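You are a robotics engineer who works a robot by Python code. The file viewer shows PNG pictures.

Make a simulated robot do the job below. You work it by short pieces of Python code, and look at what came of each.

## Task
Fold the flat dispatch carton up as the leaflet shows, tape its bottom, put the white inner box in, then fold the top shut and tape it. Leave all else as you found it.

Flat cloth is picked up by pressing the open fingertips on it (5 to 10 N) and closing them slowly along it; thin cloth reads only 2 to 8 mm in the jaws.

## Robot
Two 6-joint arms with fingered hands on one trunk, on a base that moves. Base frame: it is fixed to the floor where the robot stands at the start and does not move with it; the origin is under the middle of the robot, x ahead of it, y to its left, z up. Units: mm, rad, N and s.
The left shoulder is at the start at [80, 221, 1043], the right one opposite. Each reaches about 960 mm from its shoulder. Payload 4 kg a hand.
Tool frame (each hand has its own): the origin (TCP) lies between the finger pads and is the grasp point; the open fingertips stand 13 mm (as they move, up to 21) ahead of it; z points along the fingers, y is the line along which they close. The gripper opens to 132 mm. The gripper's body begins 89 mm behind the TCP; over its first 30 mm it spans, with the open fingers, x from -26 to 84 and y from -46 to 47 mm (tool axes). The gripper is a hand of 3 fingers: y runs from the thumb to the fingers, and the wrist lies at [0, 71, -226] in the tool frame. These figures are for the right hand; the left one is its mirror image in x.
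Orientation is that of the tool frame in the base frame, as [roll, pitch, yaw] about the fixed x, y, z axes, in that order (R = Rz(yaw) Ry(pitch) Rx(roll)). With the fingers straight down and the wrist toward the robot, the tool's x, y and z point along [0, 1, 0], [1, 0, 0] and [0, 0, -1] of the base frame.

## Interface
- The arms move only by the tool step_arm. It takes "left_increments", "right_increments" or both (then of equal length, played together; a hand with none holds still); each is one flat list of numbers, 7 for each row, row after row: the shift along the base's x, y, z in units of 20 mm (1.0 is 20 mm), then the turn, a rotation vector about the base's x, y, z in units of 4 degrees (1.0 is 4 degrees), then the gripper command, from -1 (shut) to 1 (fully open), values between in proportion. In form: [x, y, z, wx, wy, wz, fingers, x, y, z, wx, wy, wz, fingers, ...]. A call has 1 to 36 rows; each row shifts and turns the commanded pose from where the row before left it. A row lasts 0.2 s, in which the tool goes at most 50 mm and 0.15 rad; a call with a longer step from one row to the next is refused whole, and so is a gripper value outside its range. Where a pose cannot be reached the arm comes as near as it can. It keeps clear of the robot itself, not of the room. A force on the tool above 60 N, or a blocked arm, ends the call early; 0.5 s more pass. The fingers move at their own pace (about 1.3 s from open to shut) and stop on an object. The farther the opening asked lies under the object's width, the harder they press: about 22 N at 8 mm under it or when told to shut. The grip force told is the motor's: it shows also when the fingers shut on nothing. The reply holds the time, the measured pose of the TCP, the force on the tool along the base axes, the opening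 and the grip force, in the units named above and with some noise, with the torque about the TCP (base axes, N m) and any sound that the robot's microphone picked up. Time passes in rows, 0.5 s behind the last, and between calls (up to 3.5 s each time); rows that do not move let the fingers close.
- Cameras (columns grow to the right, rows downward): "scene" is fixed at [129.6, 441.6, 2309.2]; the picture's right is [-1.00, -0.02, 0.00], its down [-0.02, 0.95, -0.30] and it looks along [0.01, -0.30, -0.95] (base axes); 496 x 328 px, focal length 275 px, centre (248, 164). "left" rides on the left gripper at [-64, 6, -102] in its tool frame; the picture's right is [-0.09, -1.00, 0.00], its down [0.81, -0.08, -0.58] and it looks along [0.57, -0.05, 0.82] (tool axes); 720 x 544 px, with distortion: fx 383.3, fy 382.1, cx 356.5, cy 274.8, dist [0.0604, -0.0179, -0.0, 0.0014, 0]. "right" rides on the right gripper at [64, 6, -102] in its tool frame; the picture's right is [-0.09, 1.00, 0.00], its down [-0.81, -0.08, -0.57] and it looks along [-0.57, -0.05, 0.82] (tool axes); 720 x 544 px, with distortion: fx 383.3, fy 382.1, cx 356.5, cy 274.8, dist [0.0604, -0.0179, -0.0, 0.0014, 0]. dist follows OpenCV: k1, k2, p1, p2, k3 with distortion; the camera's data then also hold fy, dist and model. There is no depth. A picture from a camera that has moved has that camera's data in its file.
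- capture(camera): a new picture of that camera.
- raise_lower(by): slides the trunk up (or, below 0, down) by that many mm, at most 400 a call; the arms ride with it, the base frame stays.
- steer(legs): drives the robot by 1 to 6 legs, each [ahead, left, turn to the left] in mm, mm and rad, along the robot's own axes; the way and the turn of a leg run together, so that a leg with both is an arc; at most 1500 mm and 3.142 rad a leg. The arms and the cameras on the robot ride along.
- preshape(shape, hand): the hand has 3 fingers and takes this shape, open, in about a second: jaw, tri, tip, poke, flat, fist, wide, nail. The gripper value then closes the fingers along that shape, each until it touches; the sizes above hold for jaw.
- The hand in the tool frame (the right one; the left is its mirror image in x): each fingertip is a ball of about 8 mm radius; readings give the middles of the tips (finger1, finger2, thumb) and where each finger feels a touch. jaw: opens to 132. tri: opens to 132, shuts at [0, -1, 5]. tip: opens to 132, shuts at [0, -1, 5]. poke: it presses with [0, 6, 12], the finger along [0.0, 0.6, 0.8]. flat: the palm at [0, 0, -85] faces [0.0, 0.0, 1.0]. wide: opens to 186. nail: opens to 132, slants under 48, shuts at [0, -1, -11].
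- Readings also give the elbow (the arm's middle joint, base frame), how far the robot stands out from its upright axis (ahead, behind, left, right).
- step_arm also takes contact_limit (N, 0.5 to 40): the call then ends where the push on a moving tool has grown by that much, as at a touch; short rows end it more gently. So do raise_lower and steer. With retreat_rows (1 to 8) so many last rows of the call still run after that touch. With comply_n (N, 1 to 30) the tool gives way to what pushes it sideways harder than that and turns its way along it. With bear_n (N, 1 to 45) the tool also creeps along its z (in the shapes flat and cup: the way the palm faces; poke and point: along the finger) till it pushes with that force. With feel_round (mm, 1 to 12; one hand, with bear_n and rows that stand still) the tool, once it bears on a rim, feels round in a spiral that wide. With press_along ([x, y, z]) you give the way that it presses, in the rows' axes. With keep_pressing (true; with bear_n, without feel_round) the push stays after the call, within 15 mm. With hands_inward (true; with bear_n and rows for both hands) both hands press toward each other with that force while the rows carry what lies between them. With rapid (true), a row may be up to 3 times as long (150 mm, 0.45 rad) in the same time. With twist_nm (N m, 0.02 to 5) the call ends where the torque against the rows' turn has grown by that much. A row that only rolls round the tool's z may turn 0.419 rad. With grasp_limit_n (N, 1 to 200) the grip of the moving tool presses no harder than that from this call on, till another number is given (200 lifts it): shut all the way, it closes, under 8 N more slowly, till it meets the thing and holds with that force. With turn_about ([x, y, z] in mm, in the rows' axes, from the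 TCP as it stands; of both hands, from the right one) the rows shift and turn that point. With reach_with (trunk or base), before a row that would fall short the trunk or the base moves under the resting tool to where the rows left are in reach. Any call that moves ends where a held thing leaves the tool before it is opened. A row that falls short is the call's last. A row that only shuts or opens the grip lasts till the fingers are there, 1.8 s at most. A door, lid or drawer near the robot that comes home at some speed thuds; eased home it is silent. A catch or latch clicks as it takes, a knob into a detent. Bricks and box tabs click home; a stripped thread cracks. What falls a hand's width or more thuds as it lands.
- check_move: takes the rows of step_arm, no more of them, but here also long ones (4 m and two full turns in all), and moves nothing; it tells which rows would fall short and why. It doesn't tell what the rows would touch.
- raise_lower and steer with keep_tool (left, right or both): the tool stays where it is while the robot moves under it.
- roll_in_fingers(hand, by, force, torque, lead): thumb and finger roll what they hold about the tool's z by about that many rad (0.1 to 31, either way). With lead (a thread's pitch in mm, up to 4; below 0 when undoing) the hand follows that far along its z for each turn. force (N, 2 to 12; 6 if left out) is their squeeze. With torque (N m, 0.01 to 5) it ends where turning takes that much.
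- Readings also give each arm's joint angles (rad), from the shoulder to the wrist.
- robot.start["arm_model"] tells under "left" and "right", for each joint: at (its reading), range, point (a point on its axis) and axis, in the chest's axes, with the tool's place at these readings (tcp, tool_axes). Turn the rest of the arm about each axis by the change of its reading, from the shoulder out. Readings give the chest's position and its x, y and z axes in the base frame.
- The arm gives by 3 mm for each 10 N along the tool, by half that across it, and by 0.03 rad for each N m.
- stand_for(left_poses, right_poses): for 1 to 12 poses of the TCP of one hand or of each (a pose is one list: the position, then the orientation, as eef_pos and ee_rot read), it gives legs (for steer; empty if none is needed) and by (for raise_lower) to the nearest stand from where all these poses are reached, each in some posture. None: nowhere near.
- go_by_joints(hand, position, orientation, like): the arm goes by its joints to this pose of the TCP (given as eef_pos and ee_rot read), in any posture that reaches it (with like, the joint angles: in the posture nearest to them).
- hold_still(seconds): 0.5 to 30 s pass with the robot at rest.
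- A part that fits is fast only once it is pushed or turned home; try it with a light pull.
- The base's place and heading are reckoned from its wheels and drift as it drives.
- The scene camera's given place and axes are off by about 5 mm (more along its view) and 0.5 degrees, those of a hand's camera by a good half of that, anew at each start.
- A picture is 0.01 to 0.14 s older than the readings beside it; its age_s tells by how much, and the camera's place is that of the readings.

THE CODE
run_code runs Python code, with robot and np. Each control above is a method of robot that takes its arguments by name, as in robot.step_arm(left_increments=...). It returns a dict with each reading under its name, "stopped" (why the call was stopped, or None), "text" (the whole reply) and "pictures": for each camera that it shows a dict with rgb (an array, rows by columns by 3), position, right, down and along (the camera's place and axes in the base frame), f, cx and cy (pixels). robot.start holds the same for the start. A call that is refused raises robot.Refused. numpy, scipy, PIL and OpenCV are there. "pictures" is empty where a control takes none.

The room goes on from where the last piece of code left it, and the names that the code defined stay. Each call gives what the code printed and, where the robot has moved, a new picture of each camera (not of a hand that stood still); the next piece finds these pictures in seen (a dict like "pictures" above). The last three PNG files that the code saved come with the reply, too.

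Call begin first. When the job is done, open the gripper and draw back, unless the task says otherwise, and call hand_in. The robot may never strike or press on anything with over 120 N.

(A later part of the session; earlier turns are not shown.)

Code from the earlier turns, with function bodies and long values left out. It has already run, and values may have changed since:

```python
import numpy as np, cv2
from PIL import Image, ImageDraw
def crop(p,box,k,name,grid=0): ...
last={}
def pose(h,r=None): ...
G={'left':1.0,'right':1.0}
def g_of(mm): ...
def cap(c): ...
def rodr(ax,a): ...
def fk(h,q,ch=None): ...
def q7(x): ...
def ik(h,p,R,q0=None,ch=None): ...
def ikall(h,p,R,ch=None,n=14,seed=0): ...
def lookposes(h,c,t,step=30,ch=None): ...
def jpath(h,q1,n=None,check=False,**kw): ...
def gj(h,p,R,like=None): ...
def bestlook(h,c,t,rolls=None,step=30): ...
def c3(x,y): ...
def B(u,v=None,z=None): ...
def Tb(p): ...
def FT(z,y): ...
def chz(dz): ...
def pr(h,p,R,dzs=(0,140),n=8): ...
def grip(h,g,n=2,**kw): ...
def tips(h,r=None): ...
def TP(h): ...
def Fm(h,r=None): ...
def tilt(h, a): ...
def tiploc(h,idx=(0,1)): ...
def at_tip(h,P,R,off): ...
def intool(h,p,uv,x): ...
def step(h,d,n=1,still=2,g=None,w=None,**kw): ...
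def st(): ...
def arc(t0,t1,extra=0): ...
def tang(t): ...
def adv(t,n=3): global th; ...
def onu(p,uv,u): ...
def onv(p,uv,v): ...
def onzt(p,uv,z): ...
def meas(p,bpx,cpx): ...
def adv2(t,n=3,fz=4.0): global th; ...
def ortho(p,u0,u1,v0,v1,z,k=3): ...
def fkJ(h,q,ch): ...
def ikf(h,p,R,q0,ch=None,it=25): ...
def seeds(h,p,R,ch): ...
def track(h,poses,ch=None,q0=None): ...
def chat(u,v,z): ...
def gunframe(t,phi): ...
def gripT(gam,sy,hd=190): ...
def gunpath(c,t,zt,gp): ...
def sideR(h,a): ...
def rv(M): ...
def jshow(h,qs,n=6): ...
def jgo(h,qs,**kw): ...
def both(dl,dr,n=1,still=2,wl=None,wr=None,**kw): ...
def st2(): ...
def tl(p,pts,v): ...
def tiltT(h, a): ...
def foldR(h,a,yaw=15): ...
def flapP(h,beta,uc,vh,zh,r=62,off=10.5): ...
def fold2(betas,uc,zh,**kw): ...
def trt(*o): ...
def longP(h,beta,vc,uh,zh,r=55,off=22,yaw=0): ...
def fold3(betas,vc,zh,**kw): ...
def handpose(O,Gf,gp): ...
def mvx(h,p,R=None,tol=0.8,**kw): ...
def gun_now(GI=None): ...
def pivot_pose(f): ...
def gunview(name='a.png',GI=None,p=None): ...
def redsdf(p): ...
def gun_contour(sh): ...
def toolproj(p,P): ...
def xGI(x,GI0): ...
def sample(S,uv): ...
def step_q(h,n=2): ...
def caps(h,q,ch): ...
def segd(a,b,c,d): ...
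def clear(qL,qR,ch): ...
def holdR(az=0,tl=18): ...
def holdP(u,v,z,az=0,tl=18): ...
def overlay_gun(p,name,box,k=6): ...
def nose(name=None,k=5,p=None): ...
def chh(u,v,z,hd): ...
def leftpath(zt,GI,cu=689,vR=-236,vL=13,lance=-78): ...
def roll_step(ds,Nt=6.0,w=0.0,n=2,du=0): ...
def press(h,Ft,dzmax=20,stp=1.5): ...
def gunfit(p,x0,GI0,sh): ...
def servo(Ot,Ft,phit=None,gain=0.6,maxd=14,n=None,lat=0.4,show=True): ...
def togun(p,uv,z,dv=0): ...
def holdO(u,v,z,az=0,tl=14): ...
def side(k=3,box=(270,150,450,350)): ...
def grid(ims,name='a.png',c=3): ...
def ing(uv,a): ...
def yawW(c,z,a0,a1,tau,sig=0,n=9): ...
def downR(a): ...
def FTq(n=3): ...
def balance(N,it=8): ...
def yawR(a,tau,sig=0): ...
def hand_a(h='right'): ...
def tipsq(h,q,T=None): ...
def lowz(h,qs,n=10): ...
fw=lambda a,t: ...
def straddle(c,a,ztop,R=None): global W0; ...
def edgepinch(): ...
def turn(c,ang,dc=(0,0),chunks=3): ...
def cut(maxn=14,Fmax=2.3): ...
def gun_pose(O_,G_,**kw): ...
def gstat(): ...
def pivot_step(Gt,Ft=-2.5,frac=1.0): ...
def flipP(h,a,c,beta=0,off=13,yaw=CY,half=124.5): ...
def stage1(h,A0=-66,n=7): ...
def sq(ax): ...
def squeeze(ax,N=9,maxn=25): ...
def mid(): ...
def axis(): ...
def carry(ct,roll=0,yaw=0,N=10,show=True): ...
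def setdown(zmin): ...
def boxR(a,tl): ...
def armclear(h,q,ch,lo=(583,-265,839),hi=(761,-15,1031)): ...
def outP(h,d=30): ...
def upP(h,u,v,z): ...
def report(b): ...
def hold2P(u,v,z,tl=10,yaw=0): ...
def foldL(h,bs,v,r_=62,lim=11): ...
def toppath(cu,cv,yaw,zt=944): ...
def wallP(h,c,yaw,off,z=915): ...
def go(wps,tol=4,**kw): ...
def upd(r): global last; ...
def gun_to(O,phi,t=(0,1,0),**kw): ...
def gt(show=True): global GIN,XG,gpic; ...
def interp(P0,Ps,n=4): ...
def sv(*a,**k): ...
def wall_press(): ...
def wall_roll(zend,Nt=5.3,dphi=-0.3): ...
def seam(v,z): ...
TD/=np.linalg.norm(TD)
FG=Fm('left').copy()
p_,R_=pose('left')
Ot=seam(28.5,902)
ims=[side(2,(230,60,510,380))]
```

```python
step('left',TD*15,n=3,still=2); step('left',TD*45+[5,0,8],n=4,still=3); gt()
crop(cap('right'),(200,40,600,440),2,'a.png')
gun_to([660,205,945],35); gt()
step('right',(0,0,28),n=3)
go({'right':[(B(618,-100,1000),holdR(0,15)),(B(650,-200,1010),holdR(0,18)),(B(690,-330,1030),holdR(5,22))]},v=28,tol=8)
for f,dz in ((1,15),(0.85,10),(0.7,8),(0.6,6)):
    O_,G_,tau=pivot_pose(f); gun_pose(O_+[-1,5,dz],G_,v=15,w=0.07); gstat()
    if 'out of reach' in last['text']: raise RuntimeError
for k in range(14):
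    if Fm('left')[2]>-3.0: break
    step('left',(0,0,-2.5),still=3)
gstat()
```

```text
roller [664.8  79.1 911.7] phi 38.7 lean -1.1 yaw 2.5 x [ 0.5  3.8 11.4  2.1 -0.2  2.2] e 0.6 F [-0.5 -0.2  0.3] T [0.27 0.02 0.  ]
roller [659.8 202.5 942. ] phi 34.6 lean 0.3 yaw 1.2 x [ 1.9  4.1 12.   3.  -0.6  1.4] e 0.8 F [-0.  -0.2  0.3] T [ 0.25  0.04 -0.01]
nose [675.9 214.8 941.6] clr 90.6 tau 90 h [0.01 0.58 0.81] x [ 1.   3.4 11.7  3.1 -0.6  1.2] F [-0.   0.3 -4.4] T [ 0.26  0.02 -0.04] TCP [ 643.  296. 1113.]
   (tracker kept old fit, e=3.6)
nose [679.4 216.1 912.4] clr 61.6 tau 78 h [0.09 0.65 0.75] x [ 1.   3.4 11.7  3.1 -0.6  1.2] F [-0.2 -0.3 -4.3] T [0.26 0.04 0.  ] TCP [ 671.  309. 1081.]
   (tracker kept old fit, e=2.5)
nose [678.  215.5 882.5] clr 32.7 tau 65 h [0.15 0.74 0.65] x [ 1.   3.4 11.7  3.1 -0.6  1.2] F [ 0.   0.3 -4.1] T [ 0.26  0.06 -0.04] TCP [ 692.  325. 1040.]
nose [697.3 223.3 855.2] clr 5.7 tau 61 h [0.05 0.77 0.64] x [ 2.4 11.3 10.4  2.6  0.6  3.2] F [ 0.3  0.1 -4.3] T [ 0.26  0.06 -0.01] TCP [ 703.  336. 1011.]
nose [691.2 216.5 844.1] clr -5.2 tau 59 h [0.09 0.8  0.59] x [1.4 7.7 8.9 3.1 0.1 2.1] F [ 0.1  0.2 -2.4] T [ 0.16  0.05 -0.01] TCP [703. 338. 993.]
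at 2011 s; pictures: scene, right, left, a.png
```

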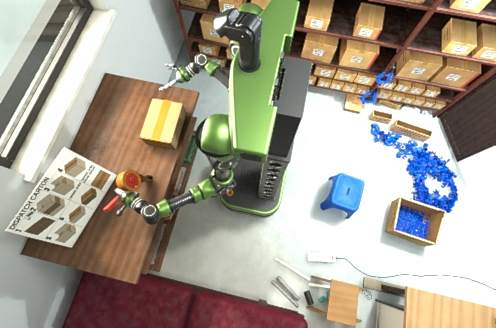

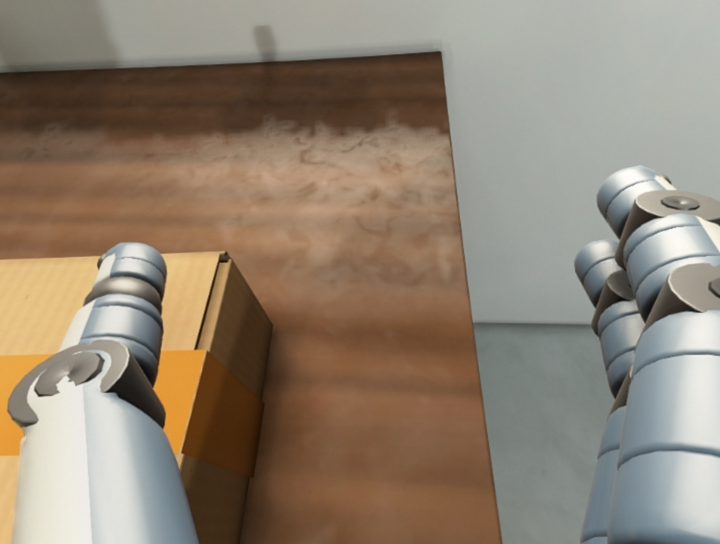

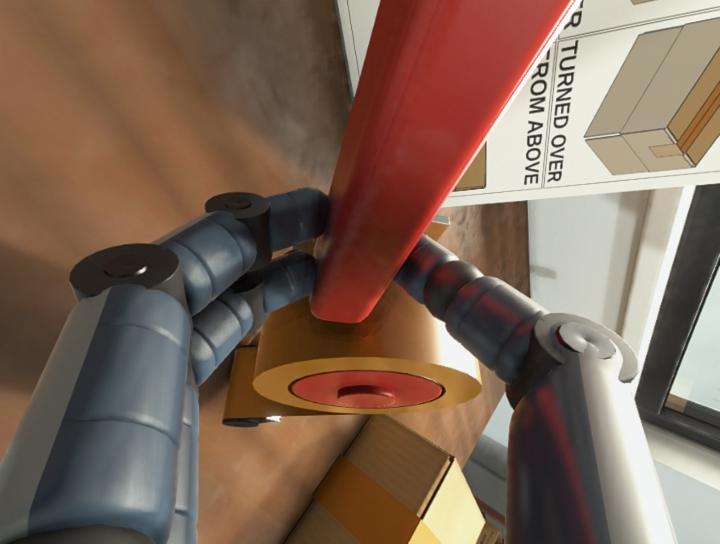

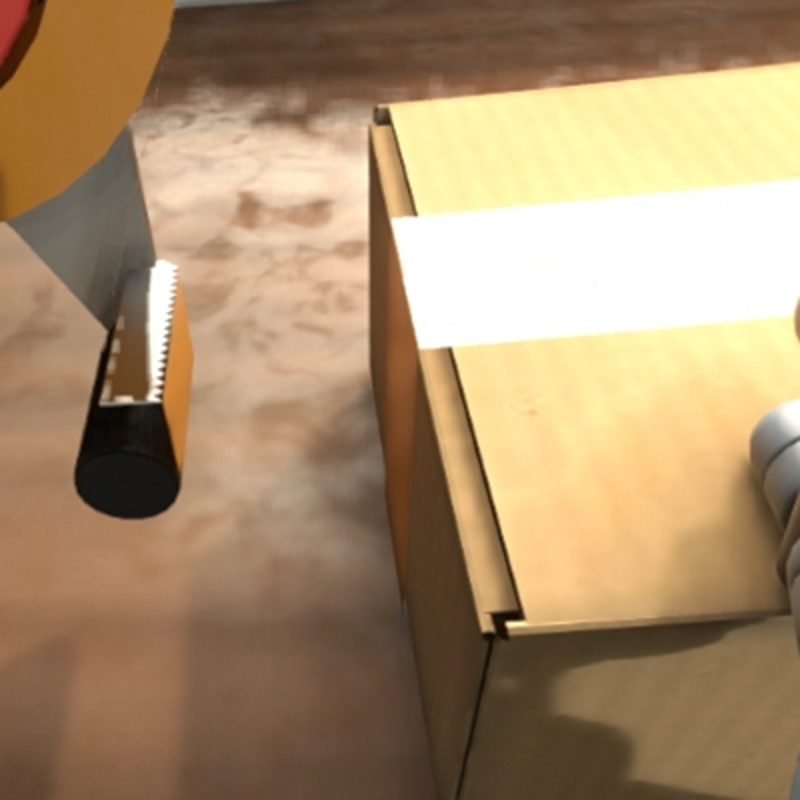

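```python
step('left',(-12,-8,2),n=4,still=3); gstat()
for f in (0.56,0.48,0.41,0.34,0.26,0.18,0.1,0.0):
    pivot_step(pivot_pose(f)[1])
    if last['stopped'] or Fm('left')[2]>-1.0: break
```

```text
nose [682.  208.6 844.2] clr -5.1 tau 59 h [0.08 0.79 0.6 ] x [ 1.6  8.6  9.1  4.5 -0.2  1.9] F [-0.  -0.2 -3. ] T [ 0.2   0.06 -0.02] TCP [691. 329. 996.]
nose [681.1 206.2 840.5] clr -8.1 tau 53 h [0.18 0.81 0.56] x [ 1.7  8.8  8.8  6.2 -0.8  1.4] F [ 0.1 -0.  -3.4] T [0.16 0.04 0.03] TCP [710. 334. 986.]
nose [680.  203.5 842. ] clr -5.5 tau 45 h [0.2  0.86 0.47] x [ 2.2  7.6  8.4  4.6 -0.7  1.3] F [ 0.1  0.5 -2.8] T [0.11 0.07 0.03] TCP [719. 342. 972.]
nose [680.7 204.1 841.4] clr -5.3 tau 40 h [0.18 0.88 0.43] x [ 2.2  7.4  8.1  3.8 -0.6  1.4] F [ 0.3  0.4 -2.3] T [0.09 0.08 0.02] TCP [722. 348. 964.]
nose [681.3 203.4 840.2] clr -5.5 tau 34 h [0.17 0.91 0.37] x [ 2.4  7.6  7.8  4.6 -0.6  1.6] F [ 0.1  0.6 -3. ] T [0.06 0.14 0.  ] TCP [725. 355. 953.]
nose [682.8 205.8 839.1] clr -5.4 tau 27 h [0.13 0.94 0.32] x [2.5 8.6 7.  1.5 0.8 3.7] F [-0.3 -0.  -2.7] T [ 0.08  0.15 -0.04] TCP [727. 363. 938.]
nose [685.1 206.4 837.3] clr -5.7 tau 19 h [0.12 0.96 0.24] x [2.9 8.8 6.6 1.3 1.  3.9] F [ 0.1  0.1 -2.8] T [ 0.03  0.14 -0.05] TCP [733. 372. 920.]
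nose [683.8 207.  837. ] clr -4.6 tau 13 h [0.08 0.98 0.18] x [3.5 8.3 6.3 1.7 0.7 3.5] F [-0.1  0.2 -2.5] T [-0.02  0.14  0.  ] TCP [729. 380. 905.]
nose [684.1 207.2 831. ] clr -9.8 tau 8 h [0.01 0.99 0.14] x [ 4.2 10.2  5.6  1.7  1.5  5. ] F [-0.1  0.2 -2.9] T [ 0.01  0.16 -0.02] TCP [722. 386. 887.]
at 2023 s; pictures: scene, left
```

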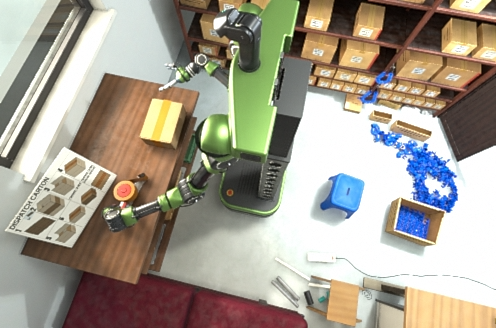

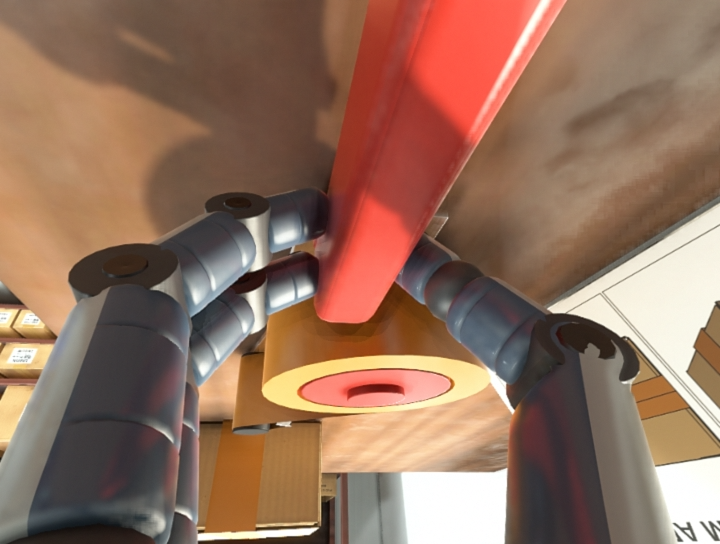

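```python
for k in range(12):
    if Fm('left')[2]>-0.5: break
    step('left',(-0.4,0.2,-2 if TP('left')[2]>879 else -1.2),still=3,w=(-0.5,0,0)); print(TP('left').round(1),Fm('left').round(1))
step('left',(0,0,0),still=7,g=g_of(60)); print(Fm('left'),last['left_opening'])
step('left',(0,20,75),n=6); b_=cap('left'); Image.fromarray(b_['rgb']).resize((1440,1088),Image.BICUBIC).save('a.png')
```

```text
[721.5 385.7 886. ] [ 0.  -0.1 -2.7]
[722.1 385.8 883.7] [-0.1 -0.1 -2.5]
[721.3 385.8 881.9] [-0.5 -0.2 -2.7]
[720.6 385.5 879.6] [-0.  -0.1 -2.7]
[719.8 386.7 877.2] [ 0.  -0.2 -2.7]
[721.1 386.2 877.6] [ 0.1 -0.2 -2.6]
[719.8 387.3 875.4] [-0.2  0.4 -2.6]
[718.6 386.7 874.6] [ 0.2  0.3 -2.1]
[719.3 386.7 874.2] [ 0.  -0.2 -1.5]
[719.3 386.7 873.9] [ 0.  -0.6  2. ]
[-0.111 -0.401 -0.02 ] 59.1
at 2037 s; pictures: scene, left, a.png
```

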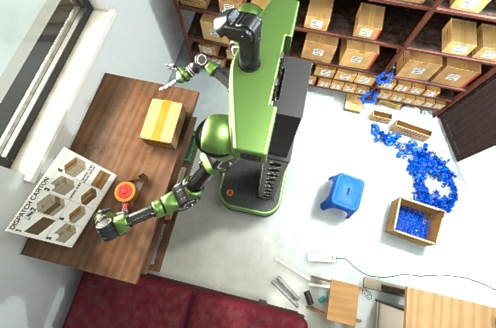

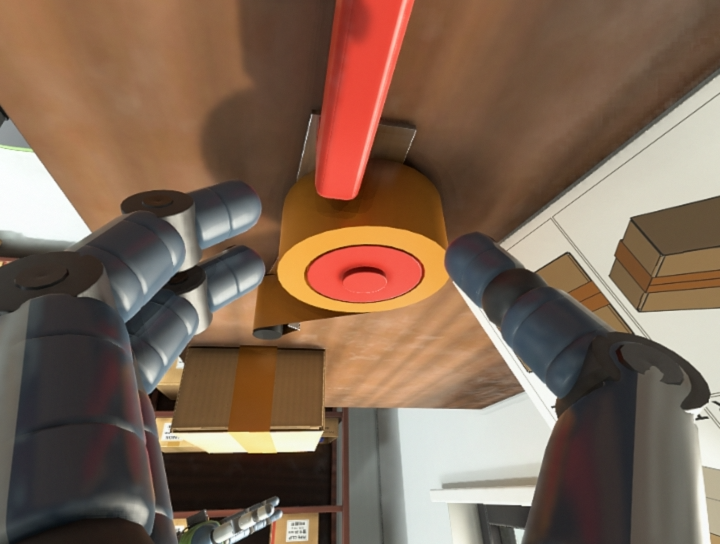

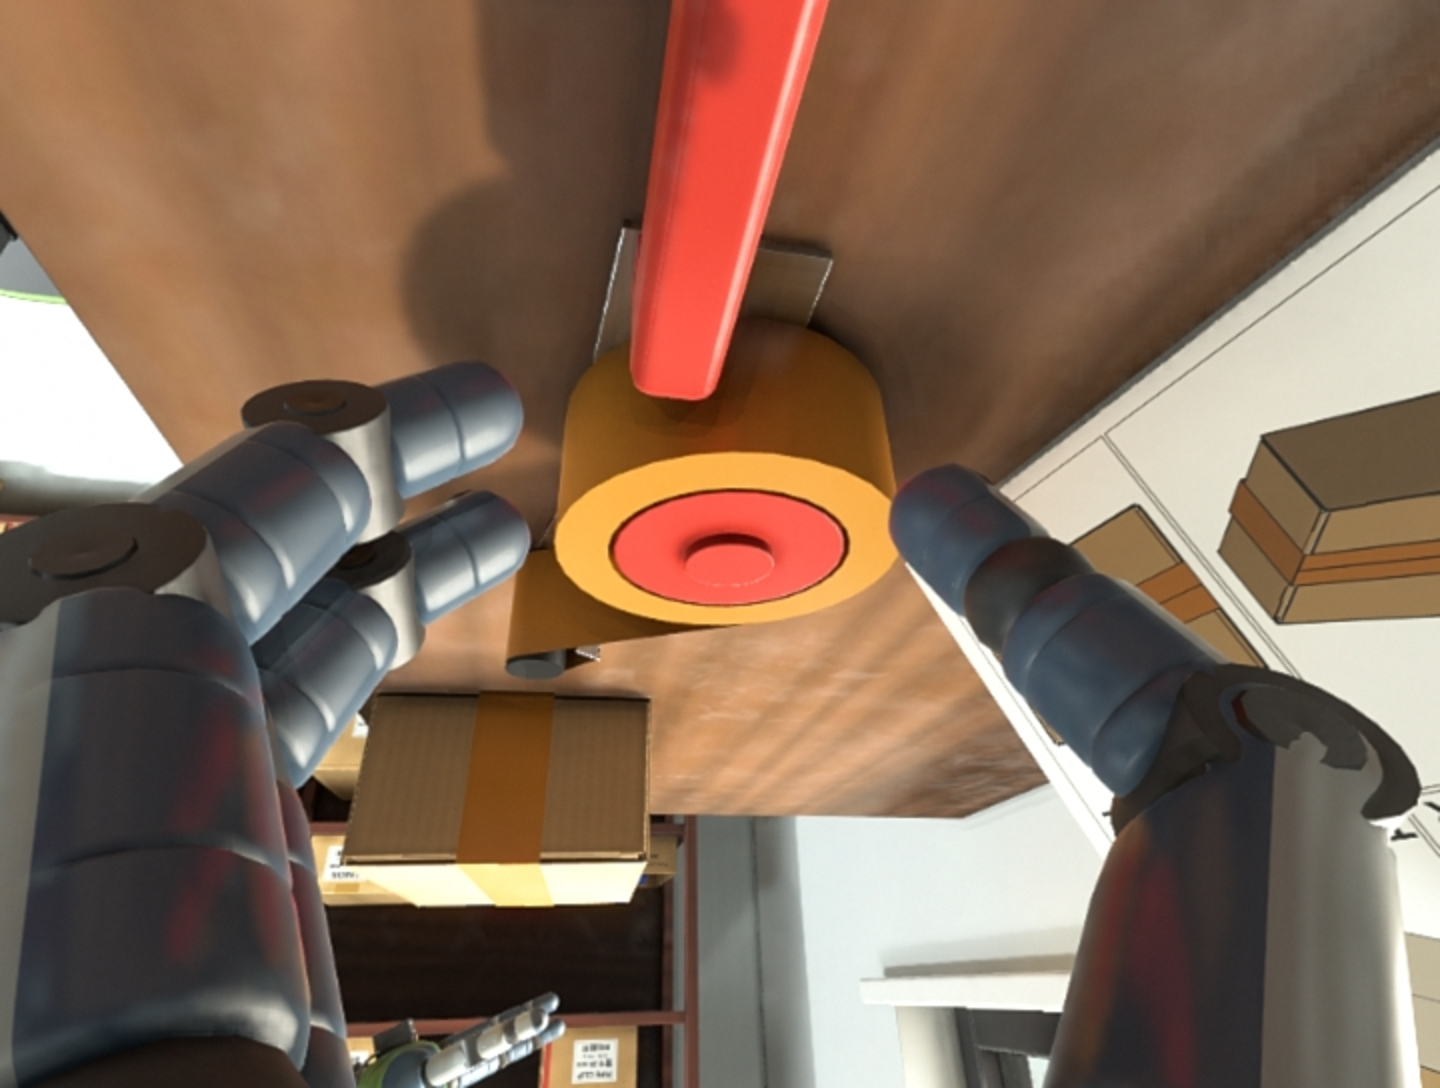

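```python
hub=onzt(b_,(365,281),898); rol=onzt(b_,(268,333),895.5); print(hub.round(1),rol.round(1),'(start: 738.8 307.7 / 676.3 201.8)',np.degrees(np.arctan2(*(hub-rol)[:2])).round(1),'(30.5)')
r=upd(robot.raise_lower(by=130)); G['left']=1.0
go({'left':[(pose('left')[0]+B(-110,-10,30),None,1.0)]},v=20,tol=8)
step('right',(-20,0,10),n=3,still=4); r=upd(robot.hold_still(seconds=8)); st2(); print(r['left_opening'],r['right_opening'])
s1=cap('scene')['rgb']; s0=robot.start['pictures']['scene']['rgb']
up=lambda a: np.array(Image.fromarray(a).resize((992,656),Image.BICUBIC))
Image.fromarray(np.vstack([up(s0),up(s1)])).save('a.png')
z=lambda a: np.array(Image.fromarray(a[60:290,0:220]).resize((880,920),Image.BICUBIC))
Image.fromarray(np.hstack([z(s0),z(s1)])).save('b.png')
```

```text
[744.6 304.8 898. ] [683.8 200.6 895.5] (start: 738.8 307.7 / 676.3 201.8) 30.3 (30.5)
R [ 671.787 -330.538 1169.8  ] [-0.078 -0.016  0.07 ] | L [ 609.016  397.152 1107.   ] [ 0.091 -0.043  0.08 ]
131.9 131.6
at 2051 s; pictures: scene, right, left, a.png, b.png
```

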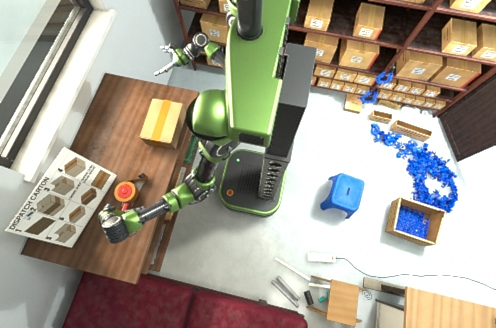

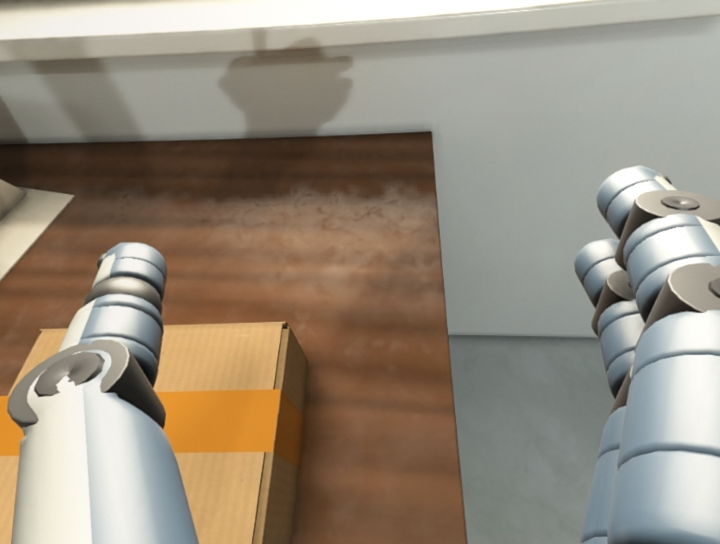

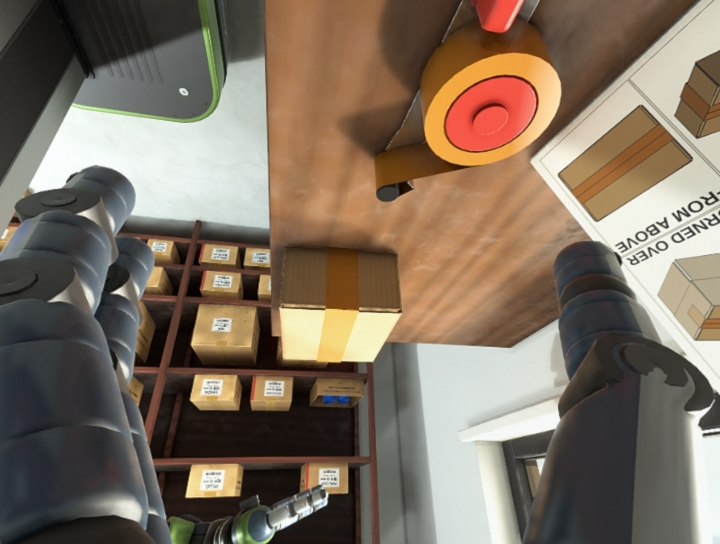

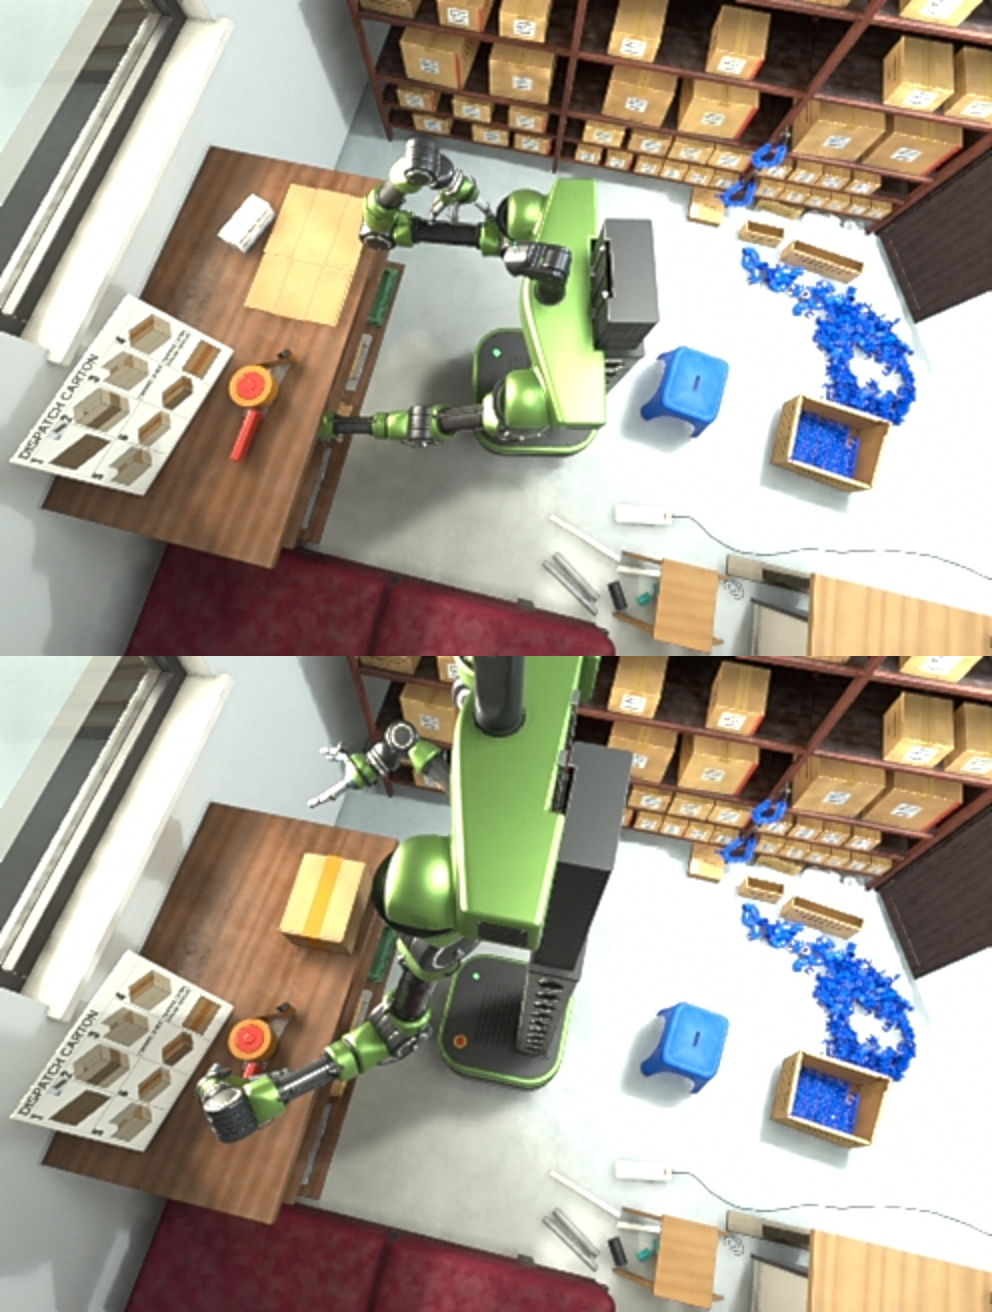

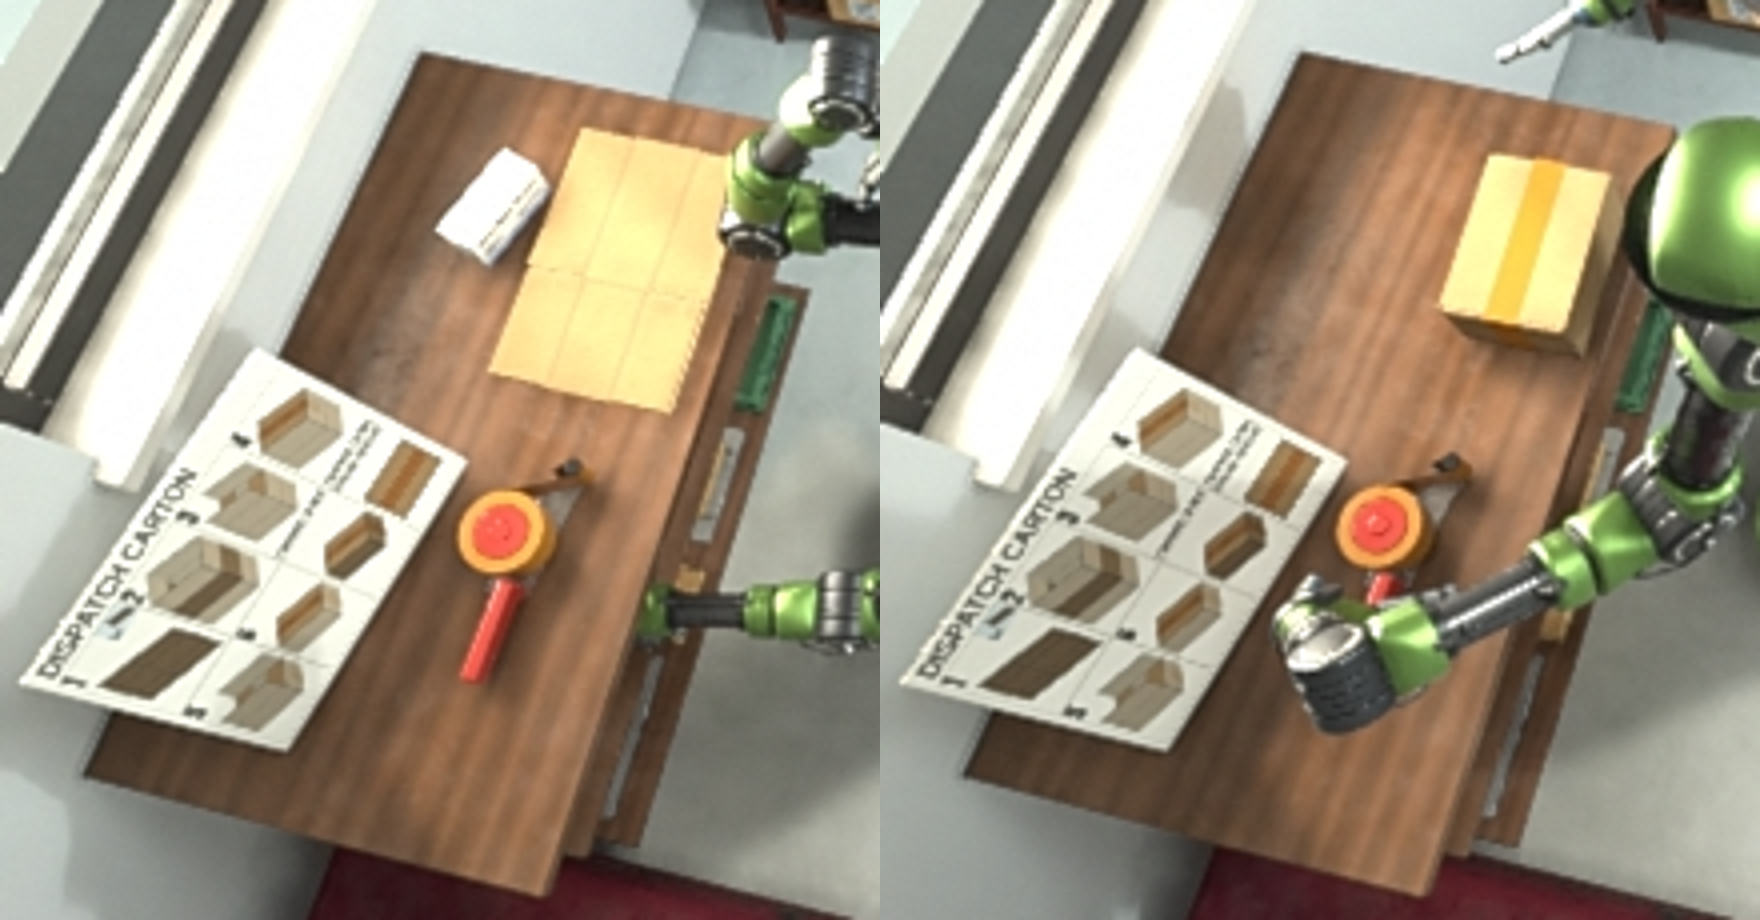

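```python
from PIL import Image
r = robot.hold_still(seconds=1.0)
print(r["text"][:1200])
for c in ["scene","left","right"]:
    p = robot.capture(camera=c)
    im = Image.fromarray(np.asarray(p["pictures"][c]["rgb"]).astype(np.uint8))
    if c=="scene":
        im = im.resize((992,656), Image.LANCZOS)
    im.save(f"final_{c}.png")
```

```text
time: 2052.0
left_eef_pos: [676.9, 265.4, 1107.1]
left_ee_rot: [-3.081, -0.439, -1.707]
left_wrist_force: [0.1, -0.1, -0.1]
left_mean force: [-0.21, 0.07, -0.28]
left_ft_torque: [0.01, 0.03, -0.01]
left_opening: 131.9
left_finger_force: 0.1
left_shape: jaw
left_fingertips: [[-12.2, 74.8, 4.8], [11.7, 74.3, 5.7], [-0.3, -74.5, 4.0]]
left_joint angles: [0.822, 0.251, 0.0, 1.733, 0.773, -1.574, 2.726]
left_elbow: [338.8, 172.5, 1205.9]
right_eef_pos: [590.8, -459.9, 1169.8]
right_ee_rot: [-3.137, -1.193, -0.127]
right_wrist_force: [0.2, 0.6, 0.8]
right_mean force: [-0.08, -0.33, 0.04]
right_ft_torque: [0.03, -0.03, 0.02]
right_opening: 131.6
right_finger_force: 0.1
right_shape: jaw
right_fingertips: [[12.0, 75.1, 5.4], [-12.4, 74.2, 4.6], [0.4, -75.9, 4.0]]
right_joint angles: [0.456, -0.253, 0.0, 2.126, 1.203, -1.375, 0.632]
right_elbow: [103.8, -302.0, 1187.9]
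trunk travel left (down, up): [-813.0, 27.0]
robot x, y, heading: [112.7, -98.6, -0.196]
stands out: [571.0, 290.0, 621.0, 410.0]
chest position: [114.9, -100.4, 1559.5]
chest axes: [[0.981, -0.1938, -0.0015], [0.1938, 0.981, -0.0007], [0.0016, 0.0004, 1.0]]
stops so far: 3, the hardest at 62 N
at 2052 s; pictures: scene, final_scene.png, final_left.png, final_right.png
```

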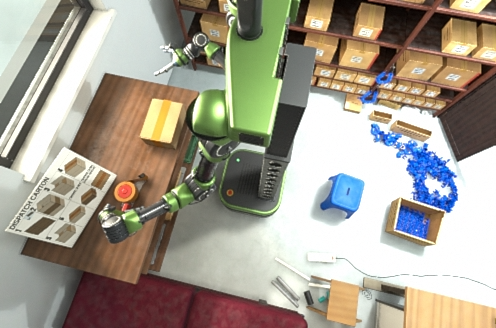

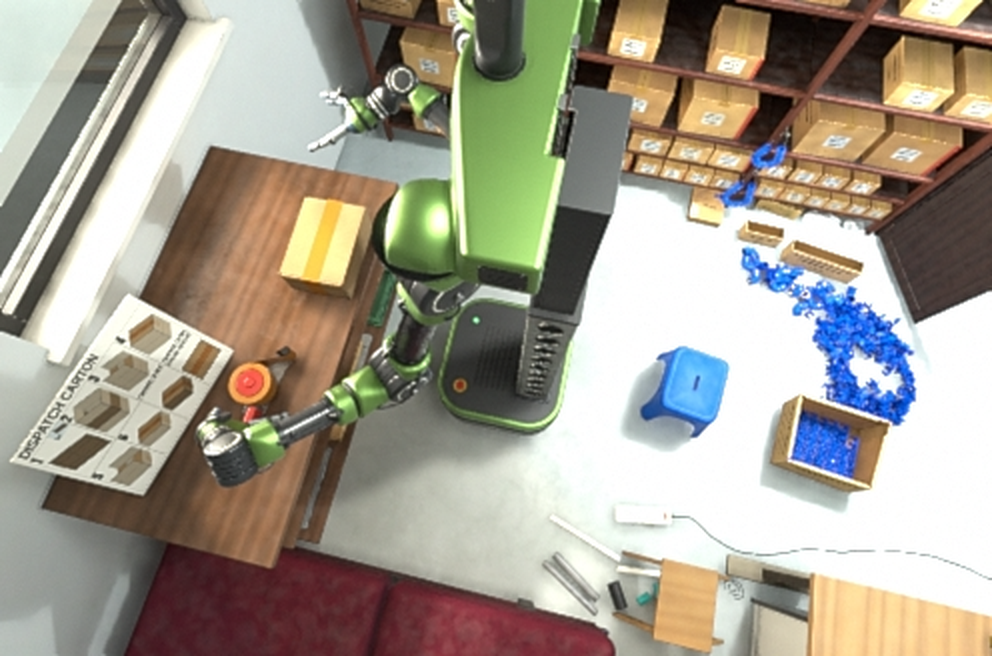

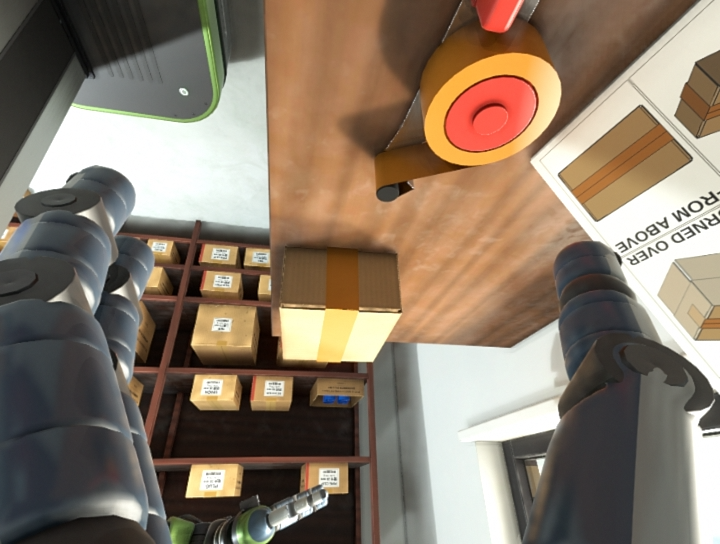

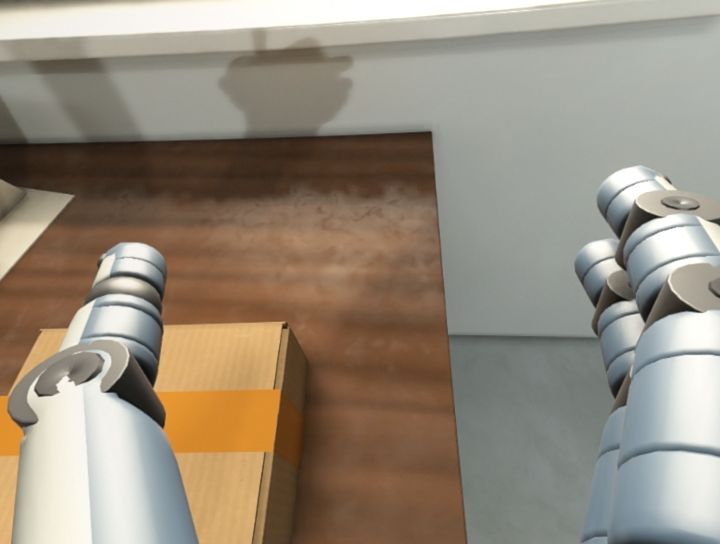

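Request:
hand_in()

```text
Handed in.
```

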